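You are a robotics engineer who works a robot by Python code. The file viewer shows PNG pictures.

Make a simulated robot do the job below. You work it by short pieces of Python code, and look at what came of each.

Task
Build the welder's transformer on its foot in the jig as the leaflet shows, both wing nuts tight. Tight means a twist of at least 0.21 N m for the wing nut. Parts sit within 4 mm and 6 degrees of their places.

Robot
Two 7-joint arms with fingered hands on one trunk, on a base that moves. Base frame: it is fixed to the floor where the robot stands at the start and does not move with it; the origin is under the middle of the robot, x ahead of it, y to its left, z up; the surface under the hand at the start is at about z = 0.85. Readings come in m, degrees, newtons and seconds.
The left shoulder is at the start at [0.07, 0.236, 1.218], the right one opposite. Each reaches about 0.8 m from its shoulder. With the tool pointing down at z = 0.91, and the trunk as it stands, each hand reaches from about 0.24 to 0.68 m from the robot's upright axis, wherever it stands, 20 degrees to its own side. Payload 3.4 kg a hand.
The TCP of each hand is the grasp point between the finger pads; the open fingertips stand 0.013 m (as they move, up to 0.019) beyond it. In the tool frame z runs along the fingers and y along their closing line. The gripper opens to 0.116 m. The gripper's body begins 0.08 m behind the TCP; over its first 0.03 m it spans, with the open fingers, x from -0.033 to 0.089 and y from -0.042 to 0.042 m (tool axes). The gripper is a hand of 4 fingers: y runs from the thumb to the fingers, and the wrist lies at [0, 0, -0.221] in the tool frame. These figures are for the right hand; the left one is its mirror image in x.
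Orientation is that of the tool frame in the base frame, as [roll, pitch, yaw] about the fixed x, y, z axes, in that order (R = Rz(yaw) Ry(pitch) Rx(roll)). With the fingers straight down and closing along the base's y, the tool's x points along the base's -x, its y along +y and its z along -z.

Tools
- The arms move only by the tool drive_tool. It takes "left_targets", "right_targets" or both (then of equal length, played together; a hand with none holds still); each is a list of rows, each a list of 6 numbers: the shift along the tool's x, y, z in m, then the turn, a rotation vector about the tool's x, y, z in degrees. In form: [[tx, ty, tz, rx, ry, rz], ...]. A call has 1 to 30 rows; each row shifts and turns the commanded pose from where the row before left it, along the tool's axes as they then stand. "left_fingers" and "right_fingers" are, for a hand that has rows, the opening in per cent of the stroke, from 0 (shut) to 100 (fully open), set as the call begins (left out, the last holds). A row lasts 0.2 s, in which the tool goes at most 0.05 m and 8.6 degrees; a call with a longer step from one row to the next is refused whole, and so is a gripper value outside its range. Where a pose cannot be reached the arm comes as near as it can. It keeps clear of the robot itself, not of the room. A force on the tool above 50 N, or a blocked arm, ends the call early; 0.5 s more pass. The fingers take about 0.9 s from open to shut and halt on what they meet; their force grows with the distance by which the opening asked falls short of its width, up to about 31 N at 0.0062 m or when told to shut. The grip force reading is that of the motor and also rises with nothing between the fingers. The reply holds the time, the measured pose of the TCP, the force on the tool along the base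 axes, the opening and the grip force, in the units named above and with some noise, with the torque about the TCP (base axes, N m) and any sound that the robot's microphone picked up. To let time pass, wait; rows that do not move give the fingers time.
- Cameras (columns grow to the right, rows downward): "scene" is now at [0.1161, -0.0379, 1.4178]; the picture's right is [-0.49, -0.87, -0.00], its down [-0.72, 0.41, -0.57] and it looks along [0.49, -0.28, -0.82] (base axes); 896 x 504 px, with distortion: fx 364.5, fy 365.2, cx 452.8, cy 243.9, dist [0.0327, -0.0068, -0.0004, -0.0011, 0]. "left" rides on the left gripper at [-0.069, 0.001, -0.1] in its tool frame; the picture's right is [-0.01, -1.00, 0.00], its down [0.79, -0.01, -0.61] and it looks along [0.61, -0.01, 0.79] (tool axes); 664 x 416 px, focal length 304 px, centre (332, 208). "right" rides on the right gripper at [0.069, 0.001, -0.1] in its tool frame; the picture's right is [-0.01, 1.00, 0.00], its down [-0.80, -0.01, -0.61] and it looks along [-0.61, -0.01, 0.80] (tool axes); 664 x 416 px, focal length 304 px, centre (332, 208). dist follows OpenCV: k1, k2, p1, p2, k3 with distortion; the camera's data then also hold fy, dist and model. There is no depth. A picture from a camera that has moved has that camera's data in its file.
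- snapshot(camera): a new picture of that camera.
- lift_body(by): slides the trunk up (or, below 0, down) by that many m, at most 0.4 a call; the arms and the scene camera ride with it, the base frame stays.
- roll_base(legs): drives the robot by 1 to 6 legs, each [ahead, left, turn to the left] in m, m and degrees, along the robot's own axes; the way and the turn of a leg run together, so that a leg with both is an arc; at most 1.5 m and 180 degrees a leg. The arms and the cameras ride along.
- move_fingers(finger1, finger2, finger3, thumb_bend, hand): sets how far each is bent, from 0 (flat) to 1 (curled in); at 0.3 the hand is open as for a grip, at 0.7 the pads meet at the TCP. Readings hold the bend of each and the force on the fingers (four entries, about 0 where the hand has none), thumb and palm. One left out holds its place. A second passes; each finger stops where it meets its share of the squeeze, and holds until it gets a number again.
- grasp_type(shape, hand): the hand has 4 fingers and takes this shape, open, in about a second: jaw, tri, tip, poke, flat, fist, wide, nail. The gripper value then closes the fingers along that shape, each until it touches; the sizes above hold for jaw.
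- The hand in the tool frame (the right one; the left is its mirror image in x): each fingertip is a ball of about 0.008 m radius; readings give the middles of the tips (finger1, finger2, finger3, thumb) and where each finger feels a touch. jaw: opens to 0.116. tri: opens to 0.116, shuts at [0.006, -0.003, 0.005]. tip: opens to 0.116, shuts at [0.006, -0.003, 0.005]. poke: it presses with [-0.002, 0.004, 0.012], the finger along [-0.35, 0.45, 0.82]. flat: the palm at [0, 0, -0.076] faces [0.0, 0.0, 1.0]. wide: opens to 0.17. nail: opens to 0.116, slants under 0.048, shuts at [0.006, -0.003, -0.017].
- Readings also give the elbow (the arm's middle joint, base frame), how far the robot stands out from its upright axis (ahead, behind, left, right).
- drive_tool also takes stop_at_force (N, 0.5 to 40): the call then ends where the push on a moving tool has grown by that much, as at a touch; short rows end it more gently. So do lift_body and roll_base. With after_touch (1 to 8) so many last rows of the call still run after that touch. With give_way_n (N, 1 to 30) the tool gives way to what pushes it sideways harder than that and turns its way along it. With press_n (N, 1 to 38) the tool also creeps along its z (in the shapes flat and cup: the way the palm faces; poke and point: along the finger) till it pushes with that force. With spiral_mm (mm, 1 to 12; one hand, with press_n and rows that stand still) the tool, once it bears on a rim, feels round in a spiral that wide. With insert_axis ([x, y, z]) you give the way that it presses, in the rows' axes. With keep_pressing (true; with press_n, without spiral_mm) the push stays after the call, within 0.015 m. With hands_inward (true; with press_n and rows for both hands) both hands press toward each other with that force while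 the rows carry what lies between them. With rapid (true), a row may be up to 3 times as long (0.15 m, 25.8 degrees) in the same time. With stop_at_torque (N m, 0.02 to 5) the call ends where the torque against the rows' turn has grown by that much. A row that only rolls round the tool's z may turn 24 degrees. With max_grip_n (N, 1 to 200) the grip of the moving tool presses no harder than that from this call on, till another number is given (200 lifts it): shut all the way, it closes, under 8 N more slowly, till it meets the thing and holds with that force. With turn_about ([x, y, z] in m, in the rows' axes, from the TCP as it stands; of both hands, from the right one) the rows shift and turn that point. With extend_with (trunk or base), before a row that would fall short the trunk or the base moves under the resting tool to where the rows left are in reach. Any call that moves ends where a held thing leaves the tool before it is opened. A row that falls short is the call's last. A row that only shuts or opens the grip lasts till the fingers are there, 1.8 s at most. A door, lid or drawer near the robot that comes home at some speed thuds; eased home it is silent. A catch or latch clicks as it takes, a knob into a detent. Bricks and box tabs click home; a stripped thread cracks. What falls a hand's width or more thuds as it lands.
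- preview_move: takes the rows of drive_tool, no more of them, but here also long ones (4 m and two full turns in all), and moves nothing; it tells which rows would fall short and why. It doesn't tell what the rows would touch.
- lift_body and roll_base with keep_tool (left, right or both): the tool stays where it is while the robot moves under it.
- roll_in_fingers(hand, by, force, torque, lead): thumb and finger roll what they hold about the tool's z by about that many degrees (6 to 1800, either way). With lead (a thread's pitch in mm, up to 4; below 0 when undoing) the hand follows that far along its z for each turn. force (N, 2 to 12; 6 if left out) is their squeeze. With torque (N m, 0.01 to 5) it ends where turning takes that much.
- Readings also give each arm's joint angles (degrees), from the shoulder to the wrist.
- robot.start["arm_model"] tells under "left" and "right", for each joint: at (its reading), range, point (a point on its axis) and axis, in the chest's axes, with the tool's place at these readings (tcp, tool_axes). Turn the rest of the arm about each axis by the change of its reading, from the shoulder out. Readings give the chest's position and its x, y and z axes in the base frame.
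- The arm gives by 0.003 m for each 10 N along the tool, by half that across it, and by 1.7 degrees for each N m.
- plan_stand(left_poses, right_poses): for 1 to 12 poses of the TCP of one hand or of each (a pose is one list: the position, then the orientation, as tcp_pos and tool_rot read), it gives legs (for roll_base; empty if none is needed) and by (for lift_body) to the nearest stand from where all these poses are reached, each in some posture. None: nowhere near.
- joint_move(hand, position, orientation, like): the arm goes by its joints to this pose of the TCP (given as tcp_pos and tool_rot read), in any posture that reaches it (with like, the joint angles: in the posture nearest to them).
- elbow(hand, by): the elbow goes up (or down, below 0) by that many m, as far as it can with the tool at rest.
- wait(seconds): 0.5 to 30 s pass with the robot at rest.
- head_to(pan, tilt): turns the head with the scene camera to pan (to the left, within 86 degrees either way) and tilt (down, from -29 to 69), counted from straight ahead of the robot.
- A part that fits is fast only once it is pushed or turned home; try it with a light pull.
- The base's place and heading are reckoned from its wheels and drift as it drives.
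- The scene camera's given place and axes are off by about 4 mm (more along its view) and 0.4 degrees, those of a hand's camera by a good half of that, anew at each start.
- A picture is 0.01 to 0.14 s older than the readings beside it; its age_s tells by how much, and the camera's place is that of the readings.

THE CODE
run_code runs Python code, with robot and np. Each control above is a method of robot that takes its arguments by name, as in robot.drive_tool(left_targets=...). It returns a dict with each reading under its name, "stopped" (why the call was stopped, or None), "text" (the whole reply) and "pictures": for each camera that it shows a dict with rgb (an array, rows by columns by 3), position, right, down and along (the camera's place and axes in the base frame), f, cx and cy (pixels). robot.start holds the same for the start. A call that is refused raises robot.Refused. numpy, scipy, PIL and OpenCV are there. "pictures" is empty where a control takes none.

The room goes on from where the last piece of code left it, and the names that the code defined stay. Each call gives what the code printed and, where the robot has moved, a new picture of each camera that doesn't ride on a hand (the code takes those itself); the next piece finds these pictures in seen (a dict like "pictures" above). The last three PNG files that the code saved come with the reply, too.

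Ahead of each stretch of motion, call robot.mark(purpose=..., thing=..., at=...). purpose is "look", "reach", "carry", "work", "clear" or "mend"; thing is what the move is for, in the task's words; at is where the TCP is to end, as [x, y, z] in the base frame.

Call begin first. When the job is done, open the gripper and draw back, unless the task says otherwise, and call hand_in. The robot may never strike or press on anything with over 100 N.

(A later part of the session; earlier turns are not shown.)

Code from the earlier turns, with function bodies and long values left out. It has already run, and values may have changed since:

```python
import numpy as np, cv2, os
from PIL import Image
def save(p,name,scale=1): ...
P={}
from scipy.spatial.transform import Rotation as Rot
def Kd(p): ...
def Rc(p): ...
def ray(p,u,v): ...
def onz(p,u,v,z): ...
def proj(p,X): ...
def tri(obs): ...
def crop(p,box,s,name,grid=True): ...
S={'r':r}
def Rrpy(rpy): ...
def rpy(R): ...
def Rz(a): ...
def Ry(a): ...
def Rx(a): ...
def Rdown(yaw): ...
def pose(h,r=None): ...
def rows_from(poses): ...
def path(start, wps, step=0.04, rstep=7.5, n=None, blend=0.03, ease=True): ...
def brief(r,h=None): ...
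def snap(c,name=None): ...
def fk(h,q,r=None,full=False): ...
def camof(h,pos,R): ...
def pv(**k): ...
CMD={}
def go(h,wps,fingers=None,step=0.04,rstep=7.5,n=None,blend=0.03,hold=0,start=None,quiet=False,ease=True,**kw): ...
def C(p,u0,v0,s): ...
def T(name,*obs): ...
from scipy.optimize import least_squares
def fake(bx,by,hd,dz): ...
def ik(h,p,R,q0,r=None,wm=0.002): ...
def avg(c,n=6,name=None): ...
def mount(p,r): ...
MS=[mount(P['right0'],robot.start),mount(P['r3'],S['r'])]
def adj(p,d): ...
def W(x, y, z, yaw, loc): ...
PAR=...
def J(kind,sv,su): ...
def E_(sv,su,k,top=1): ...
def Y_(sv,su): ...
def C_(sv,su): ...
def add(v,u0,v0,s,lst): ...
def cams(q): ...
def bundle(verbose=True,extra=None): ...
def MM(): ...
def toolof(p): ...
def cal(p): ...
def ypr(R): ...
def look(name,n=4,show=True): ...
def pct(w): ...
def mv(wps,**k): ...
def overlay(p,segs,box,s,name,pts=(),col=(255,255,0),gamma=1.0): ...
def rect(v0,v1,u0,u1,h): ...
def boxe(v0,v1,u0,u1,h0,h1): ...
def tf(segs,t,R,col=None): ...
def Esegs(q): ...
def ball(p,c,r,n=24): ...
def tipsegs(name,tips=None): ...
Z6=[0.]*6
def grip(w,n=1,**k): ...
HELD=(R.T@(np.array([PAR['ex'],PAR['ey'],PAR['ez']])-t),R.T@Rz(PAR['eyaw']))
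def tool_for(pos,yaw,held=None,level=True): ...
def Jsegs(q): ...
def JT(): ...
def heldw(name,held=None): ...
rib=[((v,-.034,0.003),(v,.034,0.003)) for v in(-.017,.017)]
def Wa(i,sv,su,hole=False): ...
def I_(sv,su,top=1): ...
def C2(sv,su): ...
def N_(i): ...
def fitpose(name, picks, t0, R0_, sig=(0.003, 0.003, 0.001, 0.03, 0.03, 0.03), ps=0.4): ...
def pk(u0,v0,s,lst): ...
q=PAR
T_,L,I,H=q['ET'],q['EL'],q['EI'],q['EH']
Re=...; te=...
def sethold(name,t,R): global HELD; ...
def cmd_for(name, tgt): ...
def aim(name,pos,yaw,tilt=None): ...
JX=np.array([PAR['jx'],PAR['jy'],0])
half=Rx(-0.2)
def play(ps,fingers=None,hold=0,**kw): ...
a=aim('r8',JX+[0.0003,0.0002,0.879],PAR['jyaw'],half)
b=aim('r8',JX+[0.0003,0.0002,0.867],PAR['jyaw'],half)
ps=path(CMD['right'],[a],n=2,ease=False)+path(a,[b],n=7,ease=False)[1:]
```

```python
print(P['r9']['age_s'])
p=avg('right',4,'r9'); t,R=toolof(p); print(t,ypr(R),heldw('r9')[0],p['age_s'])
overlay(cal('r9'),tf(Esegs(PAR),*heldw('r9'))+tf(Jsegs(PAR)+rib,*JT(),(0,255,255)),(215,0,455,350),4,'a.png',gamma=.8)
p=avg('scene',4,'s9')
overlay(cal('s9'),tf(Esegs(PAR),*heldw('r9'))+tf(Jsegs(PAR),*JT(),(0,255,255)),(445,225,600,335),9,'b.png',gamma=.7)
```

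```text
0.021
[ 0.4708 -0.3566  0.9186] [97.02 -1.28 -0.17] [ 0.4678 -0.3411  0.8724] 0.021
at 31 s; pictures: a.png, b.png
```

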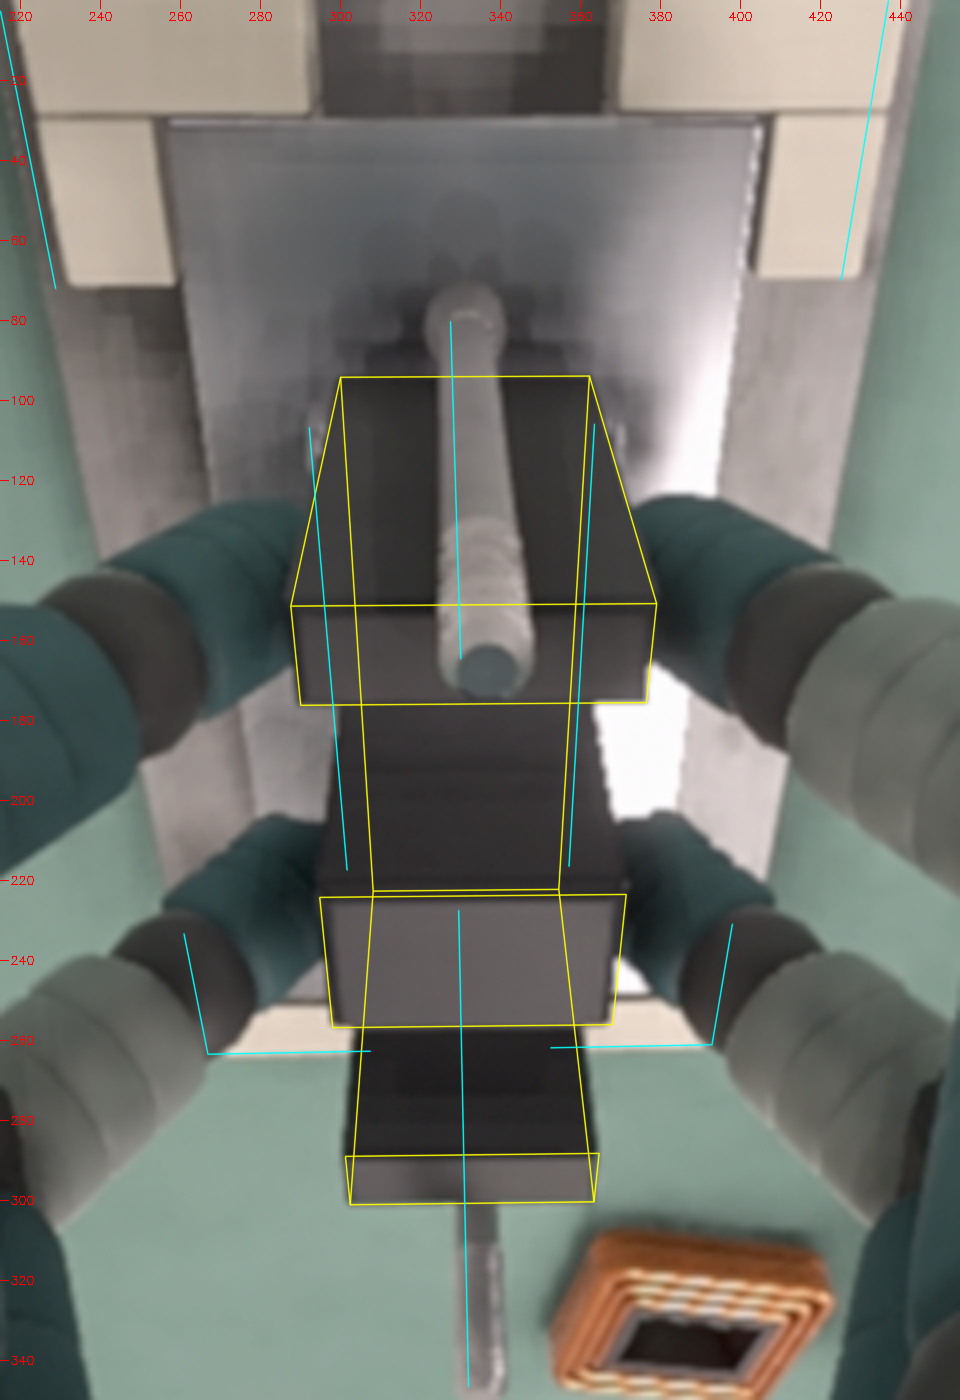

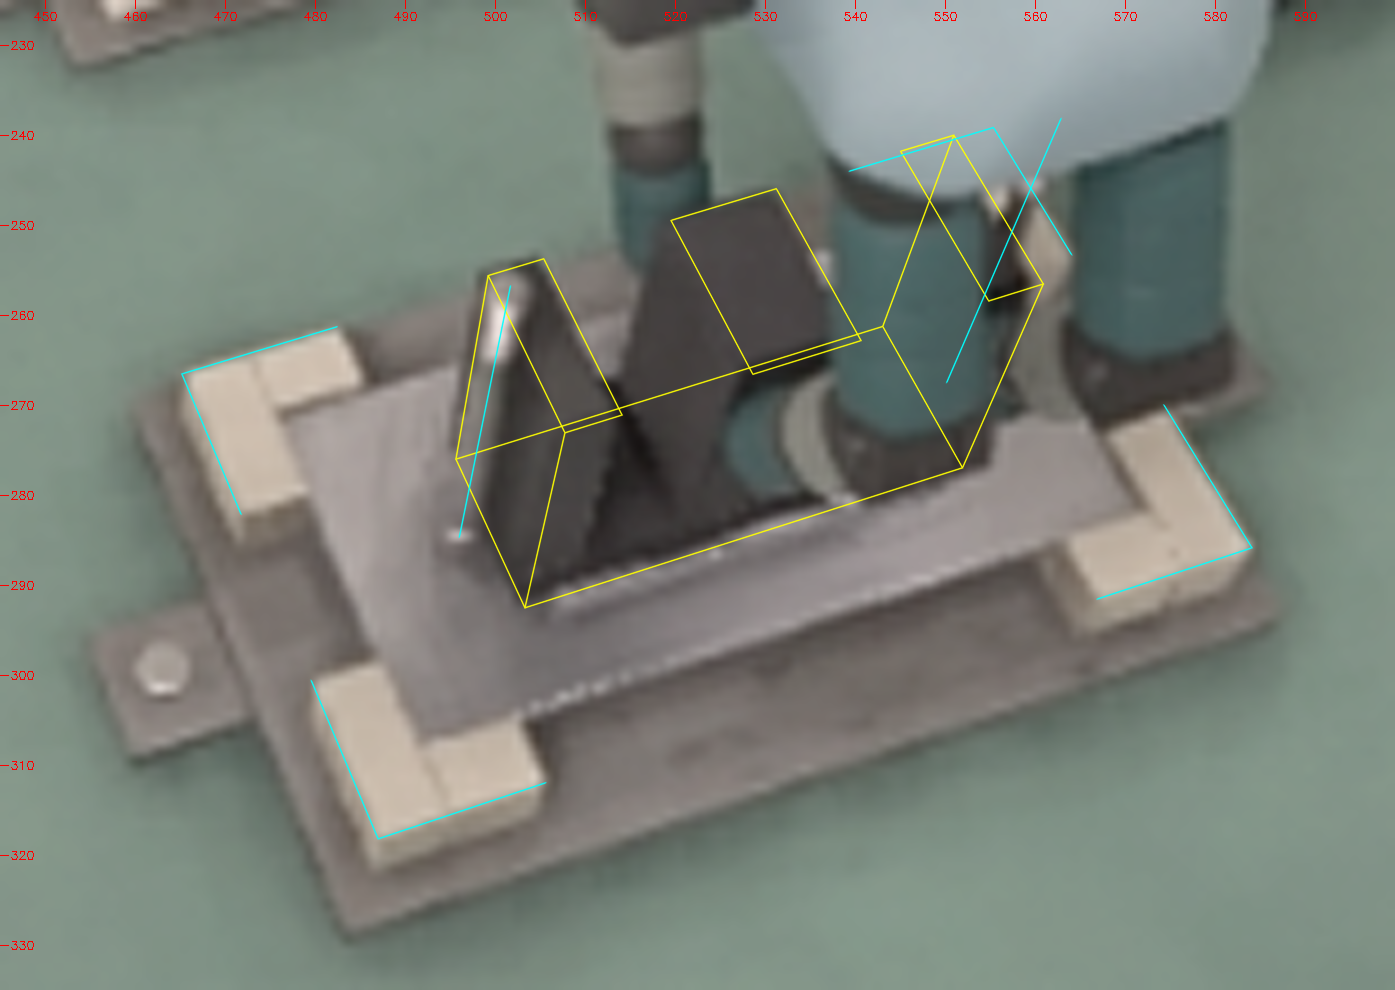

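```python
def rel(d,n=1,hold=0,fingers=None,**kw):
    # small shift given in base axes, from the commanded pose as it stands
    R=CMD['right'][1]; d=np.array(d,float)
    rows=[list(map(float,np.r_[R.T@d/n,0,0,0]))]*n+[Z6]*hold
    a={'right_targets':rows}
    if fingers is not None: a['right_fingers']=pct(fingers)
    r=robot.drive_tool(**a,**kw); S['r']=r; CMD['right']=(CMD['right'][0]+d,R); brief(r,'right'); return r
CMD['right']=(np.array([0.4720,-0.3554,0.9188]),CMD['right'][1])
r=rel([0,0,-0.0016],n=1,hold=3)
p=look('r10')
overlay(cal('r10'),tf(Esegs(PAR),*heldw('r10'))+tf(Jsegs(PAR)+rib,*JT(),(0,255,255)),(215,0,455,350),4,'a.png',gamma=.8)
```

```text
t 31.5 stopped None
right pos [0.4717, -0.3559, 0.9179] rot [178.9, 0.1, -82.9] F [0.8, 0.6, 3.0] T [0.01, -0.07, 0.0] w 0.0262 gf 31.0 ff [29.1, 30.0, 30.2, 0.1, 29.1, 0.0] q [104.4, 58.4, -109.3, 128.5, -87.6, 80.3, 61.2]
  >> right joints allow a turn about the tool's z of: [110.0, -230.0]
r10 tool from cam [ 0.4725 -0.3568  0.916 ] [97.03 -1.04 -0.19]
at 32 s; pictures: scene, a.png
```

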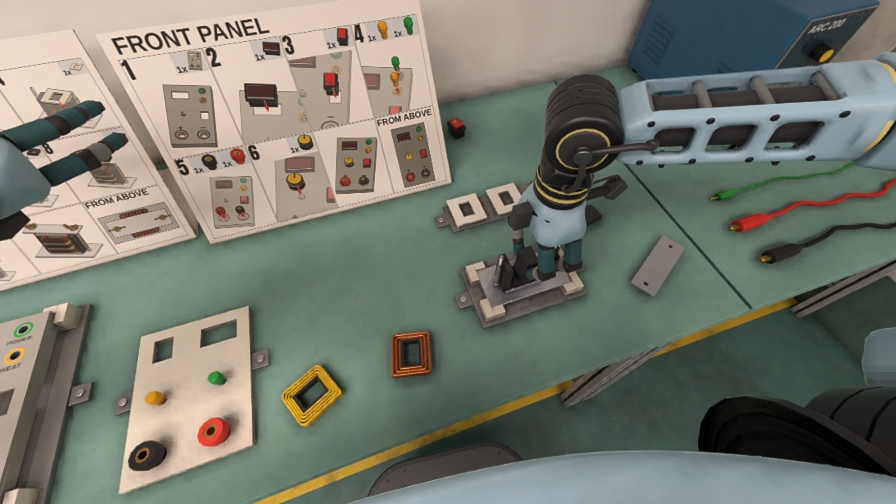

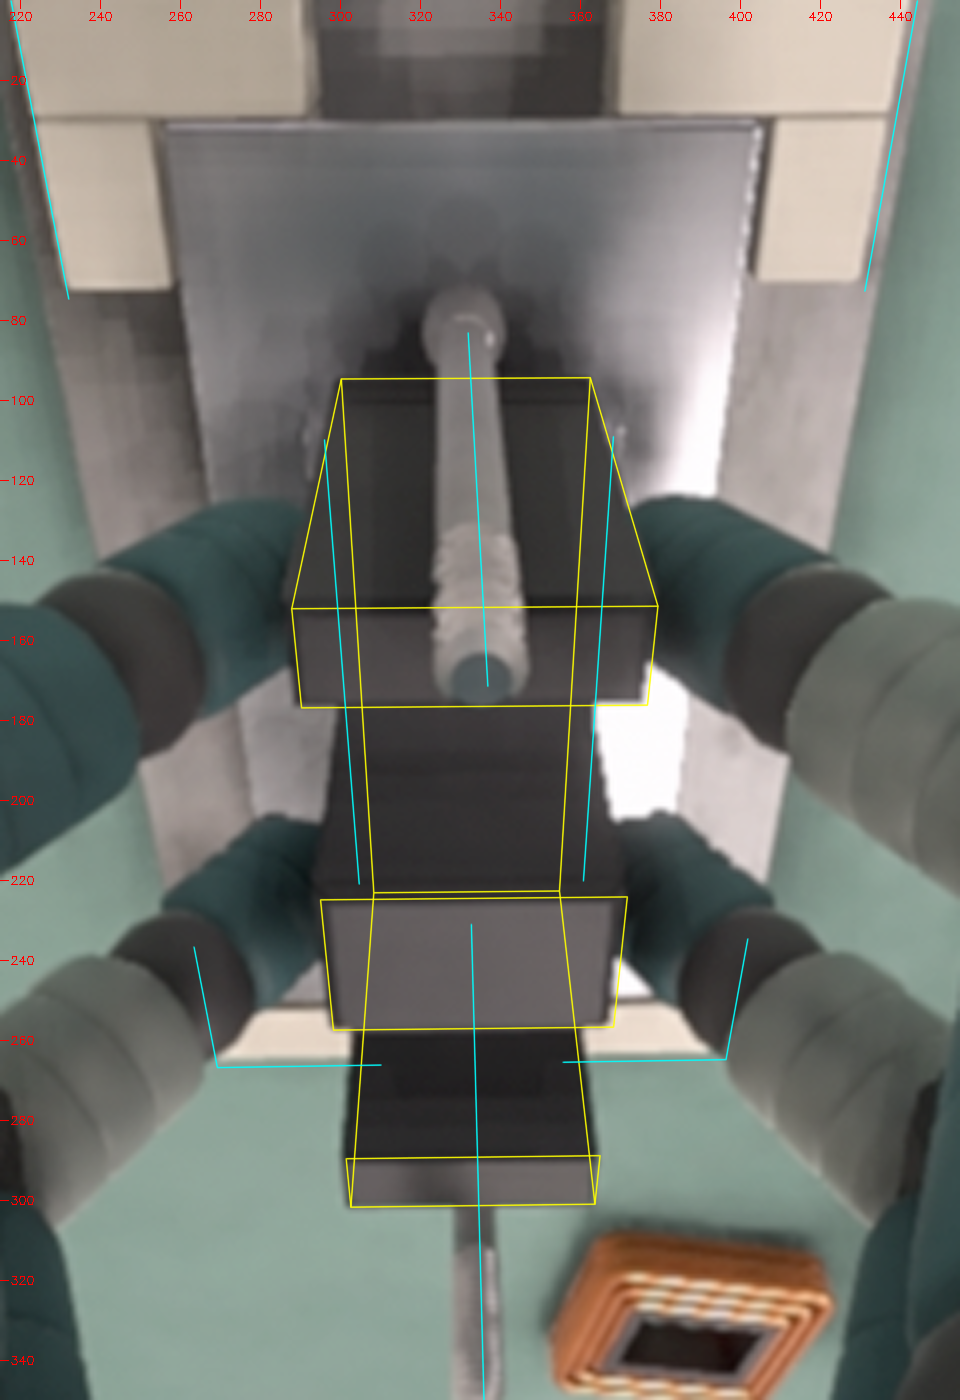

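```python
_mm=MM(); print(_mm,len(MS),np.std([m[0] for m in MS],0))
def MM(): return _mm
robot.mark(purpose="clear",thing="E core",at=[0.470,-0.356,0.98])
r=grip(0.05)
c=CMD['right']
up=(np.array([0.470,-0.356,0.985]),Rdown(96.9))
r=mv([up],step=0.025,fingers=pct(0.082))
p=look('r11'); save(p,'a.png',2)
c4=cal('r4');c3=cal('r3');cs=cal('s2')
for nm,cc,pts,cen,yaw in [('y',c4,[(295+x/7,80+y/7) for x,y in [(985,300),(1265,375),(1130,668),(850,600)]],[PAR['yx'],PAR['yy']],PAR['yyaw']),('c',cs,[(235+x/7,280+y/7) for x,y in [(1220,360),(1365,500),(1230,660),(1087,520)]],[PAR['cx'],PAR['cy']],PAR['cyaw'])]:
    print(nm,[(Rz(-yaw)@(onz(cc,u,v,.861)-np.r_[cen,0]))[:2].round(4) for u,v in pts])
```

```text
(array([ 0.0688,  0.0004, -0.0997]), array([[-0.0087, -0.7947, -0.6069],
       [ 1.    , -0.0068, -0.0054],
       [ 0.0002, -0.6069,  0.7948]])) 9 [0.0006 0.0006 0.0008]
t 33.5 stopped None
right pos [0.4715, -0.3559, 0.918] rot [178.8, 0.1, -82.9] F [-0.7, -0.7, 0.6] T [-0.01, -0.04, 0.0] w 0.051 gf 0.0 ff [0.0, 0.1, 0.0, 0.1, 0.0, 0.0] q [104.4, 58.4, -109.2, 128.5, -87.4, 80.4, 61.2]
  >> right joints allow a turn about the tool's z of: [110.0, -230.0]
t 35.0 stopped None
right pos [0.4699, -0.3557, 0.9847] rot [180.0, 0.2, -82.9] F [0.0, -0.4, -0.2] T [0.0, 0.02, 0.01] w 0.0793 gf 0.1 ff [0.0, 0.1, 0.0, 0.0, 0.0, 0.0] q [110.6, 60.0, -102.2, 129.2, -78.5, 87.8, 60.6]
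  >> right joints allow a turn about the tool's z of: [110.0, -230.0]
r11 tool from cam [ 0.4703 -0.3575  0.9836] [97.12 -0.1   0.27]
y [array([ 0.0294, -0.0024]), array([ 0.0025, -0.0271]), array([-0.0284, -0.    ]), array([0.0009, 0.0268])]
c [array([ 0.0287, -0.0002]), array([-0.0026, -0.0271]), array([-0.0297,  0.0002]), array([-0.0004,  0.0266])]
at 35 s; pictures: scene, a.png
```

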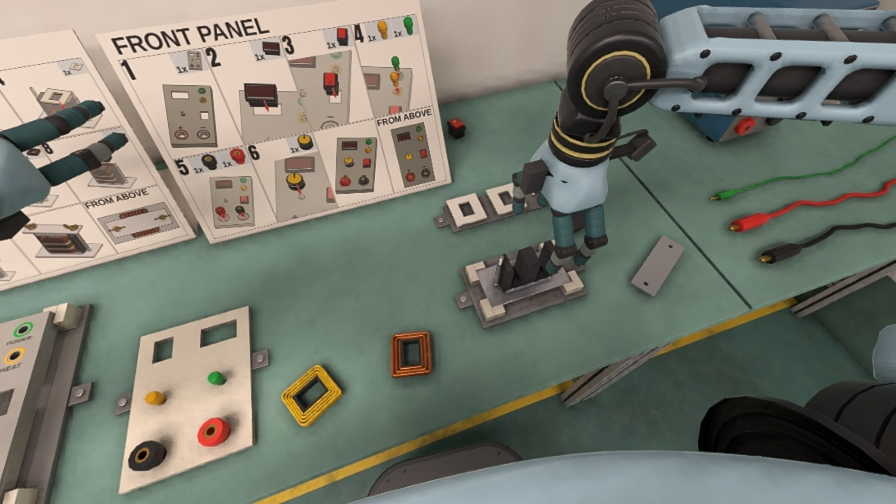

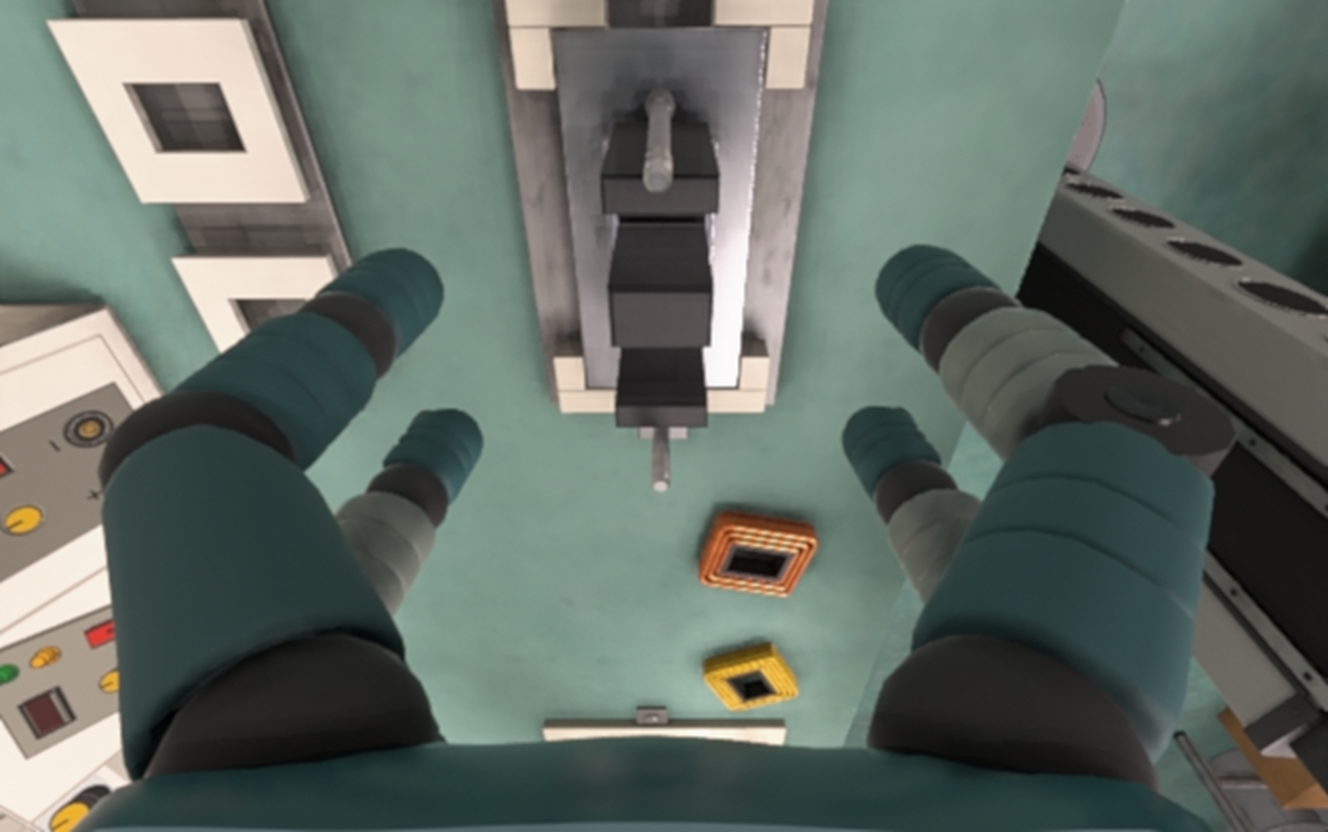

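```python
from scipy import ndimage as ndi
def grads(p):
    if 'g' not in p:
        im=np.asarray(p['rgb'],float)
        p['g']=(np.stack([ndi.gaussian_filter(im[...,c],.7,order=(0,1)) for c in range(3)],0),np.stack([ndi.gaussian_filter(im[...,c],.7,order=(1,0)) for c in range(3)],0))
    return p['g']
def hidden(o,X,occ):
    h=np.zeros(len(X),bool)
    for t,R,lo,hi in occ:
        a=R.T@(o-t); D=(X-t)@R-a; D[np.abs(D)<1e-9]=1e-9
        t0=(np.array(lo)-a)/D;t1=(np.array(hi)-a)/D
        tn=np.minimum(t0,t1).max(1);tf_=np.maximum(t0,t1).min(1);Ln=np.linalg.norm(D,axis=1)
        h|=(tn<tf_)&((1-tn)*Ln>.0025)&(tf_>0)
    return h
def measure(src,cam,segs,rng,occ=(),gmin=3.,endpx=2.5,sp=2.):
    gx,gy=grads(src);Hh,Ww=gx.shape[1:];out=[]
    for k,sg in enumerate(segs):
        a,b=np.array(sg[0]),np.array(sg[1])
        if min((a-cam['position'])@cam['along'],(b-cam['position'])@cam['along'])<.02: continue
        ua,ub=proj(cam,[a,b]);Lp=np.linalg.norm(ub-ua)
        if Lp<2*endpx+1 or Lp>2000: continue
        fs=np.linspace(endpx/Lp,1-endpx/Lp,max(int((Lp-2*endpx)/sp)+1,2))
        X=a+np.outer(fs,b-a);uv=proj(cam,X);tg=(ub-ua)/Lp;n=np.array([-tg[1],tg[0]])
        ok=(uv[:,0]>4)&(uv[:,0]<Ww-4)&(uv[:,1]>4)&(uv[:,1]<Hh-4)&~hidden(np.array(cam['position']),X,occ)
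        ds=np.arange(-rng-.5,rng+.51,.25)
        for f,u in zip(fs[ok],uv[ok]):
            c=u[None]+ds[:,None]*n-.5
            Gx=np.array([ndi.map_coordinates(gx[i],[c[:,1],c[:,0]],order=1,mode='nearest') for i in range(3)]);Gy=np.array([ndi.map_coordinates(gy[i],[c[:,1],c[:,0]],order=1,mode='nearest') for i in range(3)])
            gn=np.sqrt(((Gx*n[0]+Gy*n[1])**2).mean(0));gt=np.sqrt(((Gx*tg[0]+Gy*tg[1])**2).mean(0))
            gs=ndi.gaussian_filter1d(gn,1.5,mode='nearest')
            pkk=[i for i in range(1,len(ds)-1) if gs[i]>=gs[i-1] and gs[i]>gs[i+1] and gs[i]>gmin and gt[i]<.3*gn[i]]
            if not pkk: continue
            i=max(pkk,key=lambda i:gs[i]**.5*np.exp(-(ds[i]/rng)**2/2))
            den=gs[i-1]-2*gs[i]+gs[i+1];d=ds[i]+.25*(.5*(gs[i-1]-gs[i+1])/den if den else 0)
            out.append((k,f,*(u+d*n),*n))
    return np.array(out).reshape(-1,6)
def eres(cam,segs,M):
    if not len(M): return np.zeros(0)
    A=np.array([s[0] for s in segs]);B=np.array([s[1] for s in segs]);k=M[:,0].astype(int)
    X=A[k]+M[:,1:2]*(B[k]-A[k]); return ((proj(cam,X)-M[:,2:4])*M[:,4:6]).sum(1)
def efit(src,fn,sig,rngs=(5,3,2,1.5),occ=(),gmin=3.,ps=1.0,pts=None):
    # fn(x)->(cam,segs); x has prior 0 with spread sig
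    sig=np.array(sig,float);x=np.zeros(len(sig))
    for rg in rngs:
        cam,segs=fn(x);M=measure(src,cam,segs,rg,occ,gmin)
        def f(x):
            cam,segs=fn(x);e=eres(cam,segs,M);c=max(.35,rg*.2)
            e=np.sign(e)*c*np.sqrt(np.log1p((e/c)**2))
            ex=pts(x,cam) if pts else []
            return np.r_[e/ps,ex,x/sig]
        s=least_squares(f,x,x_scale=sig);x=s.x
    e=eres(*fn(x),M);sd=np.sqrt(np.diag(np.linalg.inv(s.jac.T@s.jac)))
    return x,sd,M,e
PAR['t']=.0127
def Jedges(q):
    A,B,a,b,t=q['A'],q['B'],q['a'],q['b'],q['t'];o=[]
    for sv in(-1,1):
        for su in(-1,1):
            c=[(B-t,A-a),(B,A-a),(B,A),(B-b,A),(B-b,A-t)]
            o+=[((sv*c[i][0],su*c[i][1],0),(sv*c[i+1][0],su*c[i+1][1],0)) for i in range(4)]
    return o
def Wedges(q): return rect(-q['WL'],q['WL'],-q['WW'],q['WW'],0)+rect(-q['HL'],q['HL'],-q['HW'],q['HW'],0)
def Eocc(t,R,q=PAR,m=.001):
    T_,L,I,M,H=q['ET']+m,q['EL']+m,q['EI']-m,q['EM']+m,q['EH']
    return [(t,R,(-T_,-L,0),(T_,-I,H)),(t,R,(-T_,I,0),(T_,L,H)),(t,R,(-T_,-M,0),(T_,M,H)),(t,R,(-T_,-L,0),(T_,L,.0095))]
TRAY=[1,2]
def static():
    sg=tf(Jedges(PAR),*JT())
    for i in TRAY: sg+=tf([e for j,e in enumerate(Wedges(PAR)) if j not in(3,5)],np.array([PAR['w%dx'%i],PAR['w%dy'%i],PAR['wz']]),Rz(PAR['w%dyaw'%i]))
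    return sg
REG={}
def register(name,occ=(),extra=(),sig=(.0008,)*3+(.0025,)*3,rngs=(6,4,2.5,1.5),pts=None):
    base=cal(name);sg=static()+list(extra)
    def pf(x,cam): return ((proj(cam,[k[0] for k in pts])-np.array([k[1:] for k in pts]))/.4).ravel()
    x,sd,M,e=efit(P[name],lambda x:(adj(base,x),sg),sig,rngs,occ,pts=pf if pts else None)
    cam=adj(base,x);REG[name]=cam;cam['M']=M
    print(name,'reg mm',(Rc(base)@x[:3]*1000).round(2),'deg',np.degrees(x[3:]).round(2),'n',len(M),'mad',round(float(np.median(np.abs(e))),2) if len(e) else None)
    return cam
def show(cam,segs,box,s,name,Ms=(),gamma=.8,pts=()):
    im=overlay(cam,segs,box,s,None,pts=pts,gamma=gamma)
    for M in Ms:
        for m in M: cv2.circle(im,(int((m[2]-box[0])*s),int((m[3]-box[1])*s)),1,(255,0,0),-1)
    Image.fromarray(im).save(name)
ET0=(JT()[0]+[0,0,.0003],JT()[1])
cam=register('r11',Eocc(*ET0))
show(cam,[s+((0,255,255),) for s in static()]+tf(Esegs(PAR),*ET0),(245,0,425,255),6,'a.png',[cam['M']])
crop(P['r11'],(245,0,425,255),6,'b.png')
```

```text
r11 reg mm [0.06 0.58 0.14] deg [-0.03  0.02 -0.  ] n 393 mad 0.08
at 35 s; pictures: a.png, b.png
```

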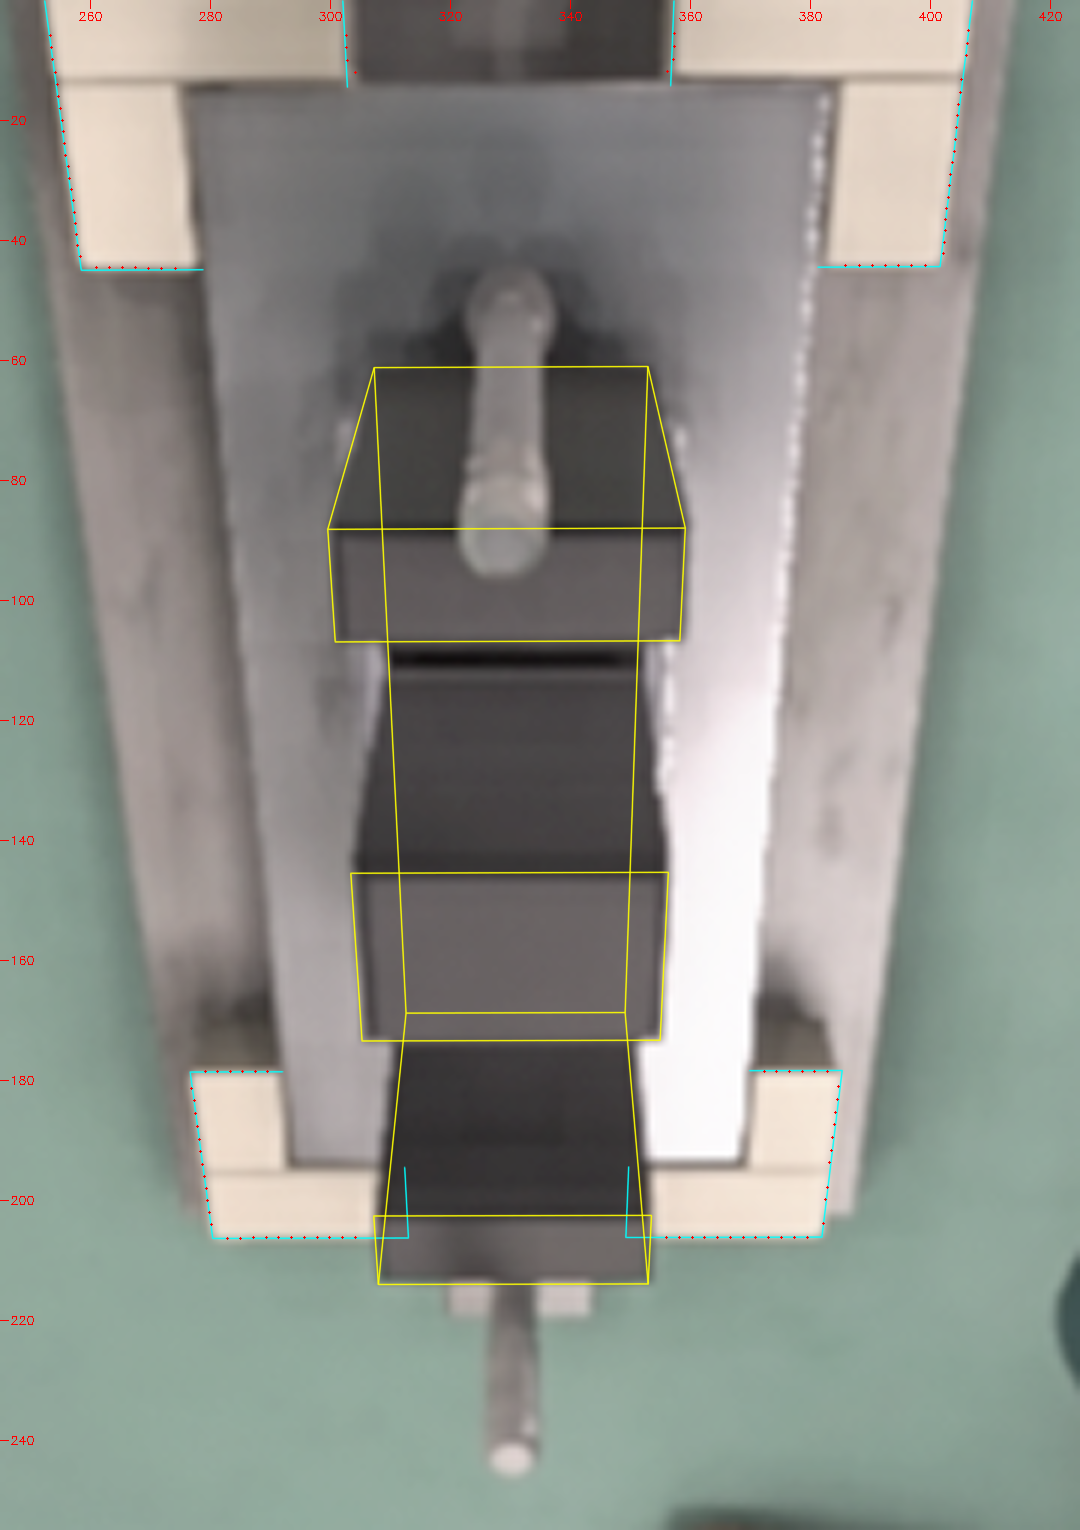

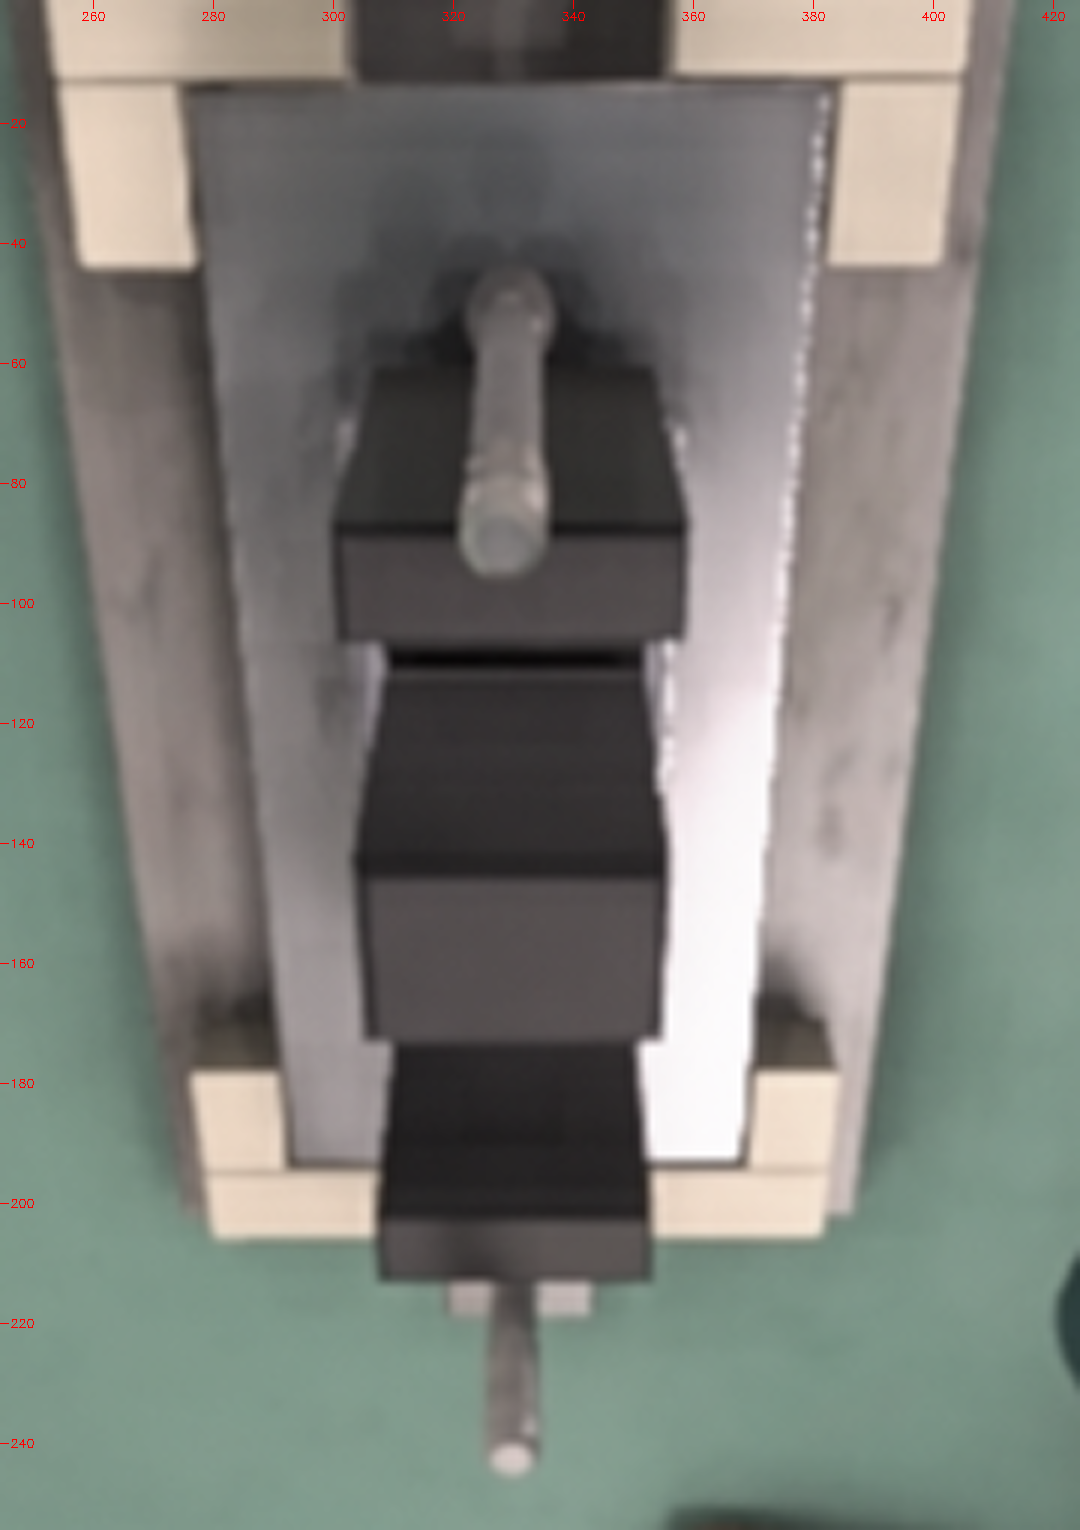

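```python
Rg=Rdown(90+PAR['cyaw']); g=np.array([PAR['cx'],PAR['cy'],0.864])
wps=[(np.array([0.43,-0.245,0.978]),Rdown(90)),(g+[0,0,0.055],Rg),(g+[0,0,0.026],Rg)]
print(pv(right_targets=rows_from(path(CMD['right'],wps,0.035))))
robot.mark(purpose="reach",thing="copper coil",at=list(map(float,g)))
r=mv(wps,step=0.035,blend=0.025,hold=1)
p=look('r12'); save(p,'a.png',2)
```

```text
every row is in reach
t 37.3 stopped None
right pos [0.3915, -0.1552, 0.8899] rot [179.9, -0.3, -96.2] F [-0.7, 1.1, 0.2] T [0.03, 0.01, -0.02] w 0.0792 gf 0.0 ff [0.0, 0.1, 0.1, 0.0, 0.0, 0.0] q [101.3, 13.0, -107.6, 121.5, -88.2, 71.7, 112.5]
  >> right joints allow a turn about the tool's z of: [60.0, -280.0]
r12 tool from cam [ 0.392  -0.1555  0.8881] [83.77 -0.21 -0.34]
at 37 s; pictures: scene, a.png
```

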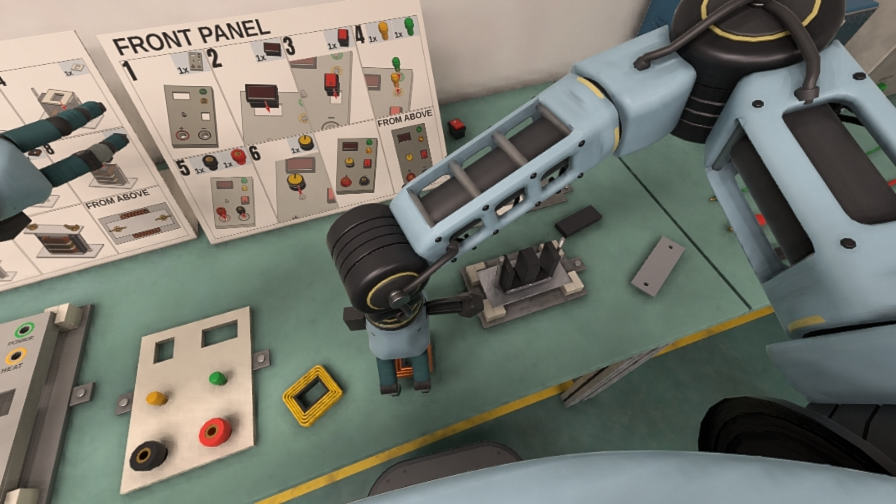

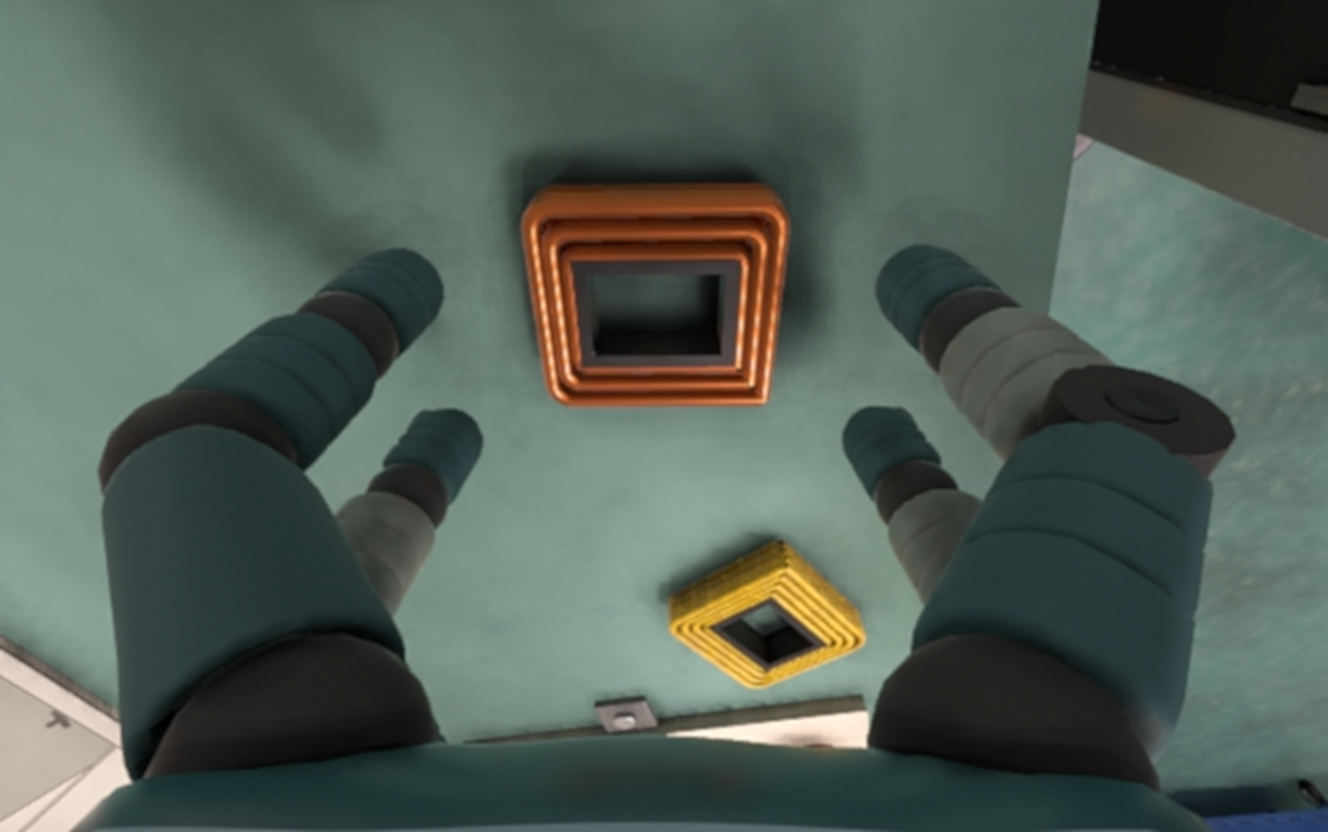

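```python
CO=dict(SL=.0184,SW=.0135,HL=.0155,HW=.0106,OL=.0293,OW=.027,H=.012)
def Cedges(c=CO,outer=True):
    e=rect(-c['SL'],c['SL'],-c['SW'],c['SW'],0)+rect(-c['HL'],c['HL'],-c['HW'],c['HW'],0)
    if outer: e+=[((-c['OL']+.006,c['OW'],-.001),(c['OL']-.006,c['OW'],-.001))]+[((s*c['OL'],-c['OW']+.006,-.001),(s*c['OL'],c['OW']-.006,-.001)) for s in(-1,1)]
    return e
def objfit(name,cam,edges,t0,R0_,sig=(.003,.003,.001,.01,.01,.04),rngs=(6,4,2.5,1.5),occ=(),gmin=3.,dims=None,dsig=()):
    def T_(x): return t0+R0_@x[:3],R0_@Rot.from_rotvec(x[3:6]).as_matrix()
    def fn(x): return cam,tf(edges(x[6:]) if callable(edges) else edges,*T_(x))
    x,sd,M,e=efit(P[name],fn,list(sig)+list(dsig),rngs,occ,gmin)
    t,R=T_(x)
    print('obj',t.round(4),'yaw',round(np.degrees(np.arctan2(R[1,0],R[0,0])),2),'lean',np.degrees(R[:2,2]).round(2),'| shift',(x[:3]*1000).round(2),np.degrees(x[3:6]).round(2),'dims',(x[6:]*1000).round(2),'sd',(sd[:3]*1000).round(2),np.degrees(sd[3:6]).round(2),'n',len(M),'mad',np.median(np.abs(e)).round(2))
    return t,R,M,fn(x)[1]
def ce(d):
    c=dict(CO)
    for k,v in zip(['SL','SW','HL','HW','OL','OW'],d): c[k]+=v
    return Cedges(c)
cam=cal('r12')
t,R,M,sg=objfit('r12',cam,ce,np.array([PAR['cx'],PAR['cy'],PAR['yz']]),Rz(PAR['cyaw']),dsig=[.0003]*6,rngs=(3,2.5,2,1.5))
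show(cam,sg,(250,80,410,215),8,'a.png',[M])
tt,RR=toolof(P['r12']); print('in tool',RR.T@(t-tt))
```

```text
obj [ 0.3929 -0.1566  0.8616] yaw -6.12 lean [0.16 0.32] | shift [-0.66 -0.75 -0.56] [-0.33  0.12 -0.05] dims [ 0.39  0.3  -0.02 -0.07 -0.25 -0.35] sd [0.08 0.35 0.66] [0.48 0.46 0.28] n 284 mad 0.09
in tool [ 0.0008 -0.001   0.0265]
at 37 s; pictures: a.png
```

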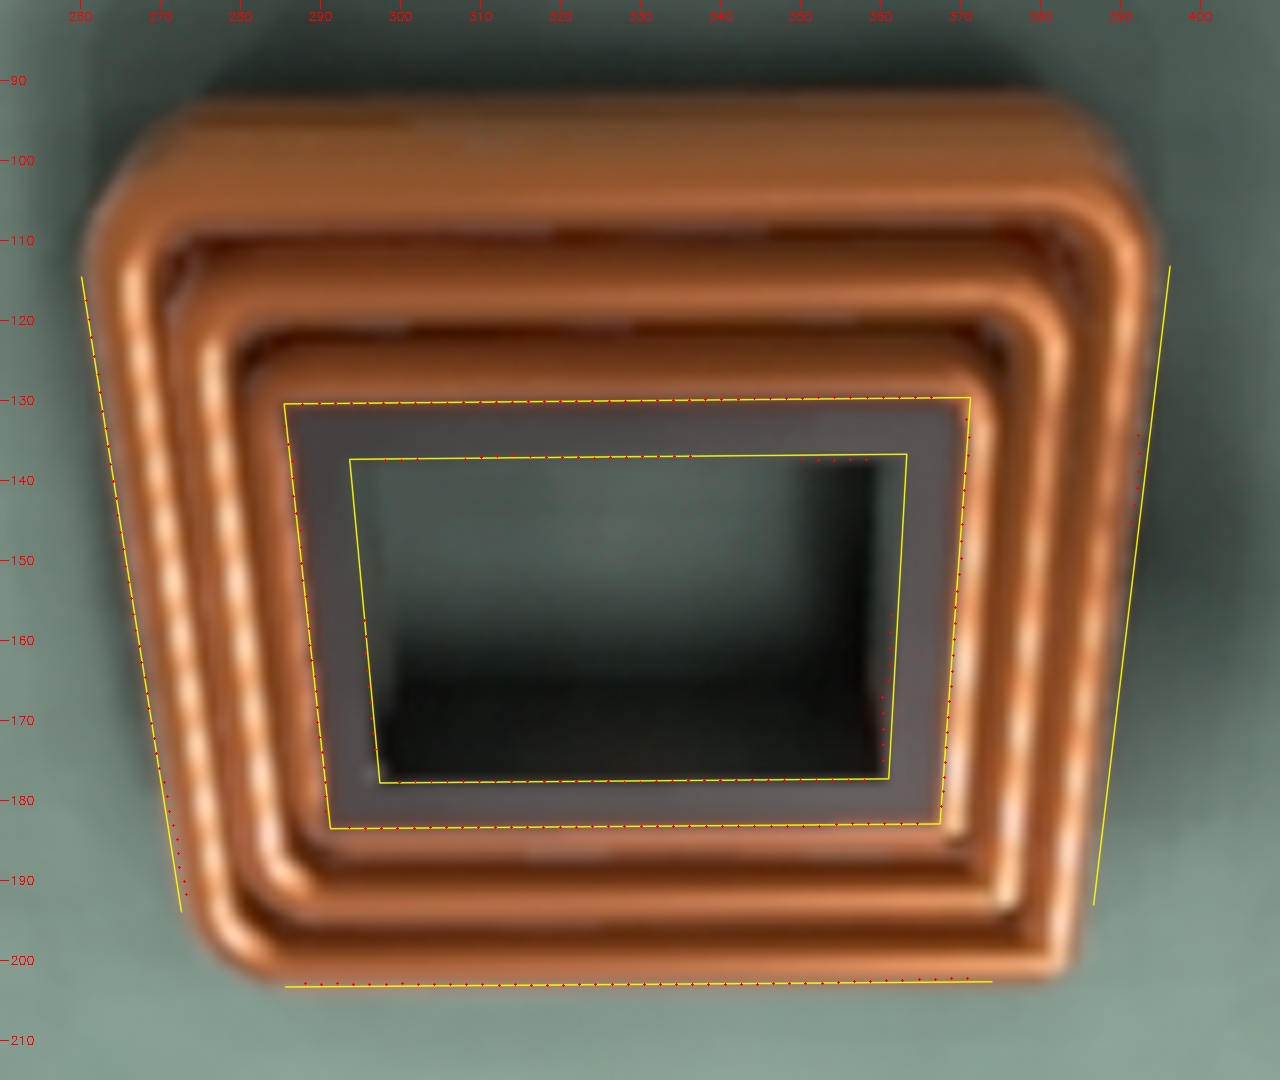

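```python
CO.update(SL=.0187,SW=.0138,HL=.0155,HW=.0105,OL=.0287,OW=.0266)
c=CMD['right']; d=t-tt; d[2]=0
a=(c[0]+d+[0,0,-0.020],c[1]); b=(c[0]+d+[0,0,-0.028],c[1])
ps=path(c,[a],n=4,ease=False)+path(a,[b],n=5,ease=False)[1:]
r=play(ps,fingers=0.072,stop_at_force=2.5)
p=look('r13'); print(r['right_fingertips']); save(p,'a.png',2)
```

```text
t 39.7 stopped stopped in row 9 (right hand): the force on the tool changed by as much as was asked; the commanded pose now lies on the row's line, as far along as the tool got
right pos [0.3949, -0.1564, 0.8627] rot [179.9, -0.3, -96.2] F [0.5, -0.9, 1.0] T [0.04, -0.01, -0.03] w 0.0721 gf 0.1 ff [0.0, 1.0, 0.5, 0.0, 0.0, 0.0] q [98.8, 12.3, -110.8, 120.5, -92.0, 69.6, 112.8]
  >> right joints allow a turn about the tool's z of: [60.0, -280.0]
  >> stopped in row 9 (right hand): the force on the tool changed by as much as was asked; the commanded pose now lies on the row's line, as far along as the tool got
r13 tool from cam [ 0.3944 -0.1582  0.8626] [83.76 -0.09 -0.28]
[[0.0192, 0.0442, 0.0049], [-0.0185, 0.044, 0.0048], [-0.0188, -0.0441, 0.0063], [0.0188, -0.0438, 0.0056]]
at 40 s; pictures: scene, a.png
```

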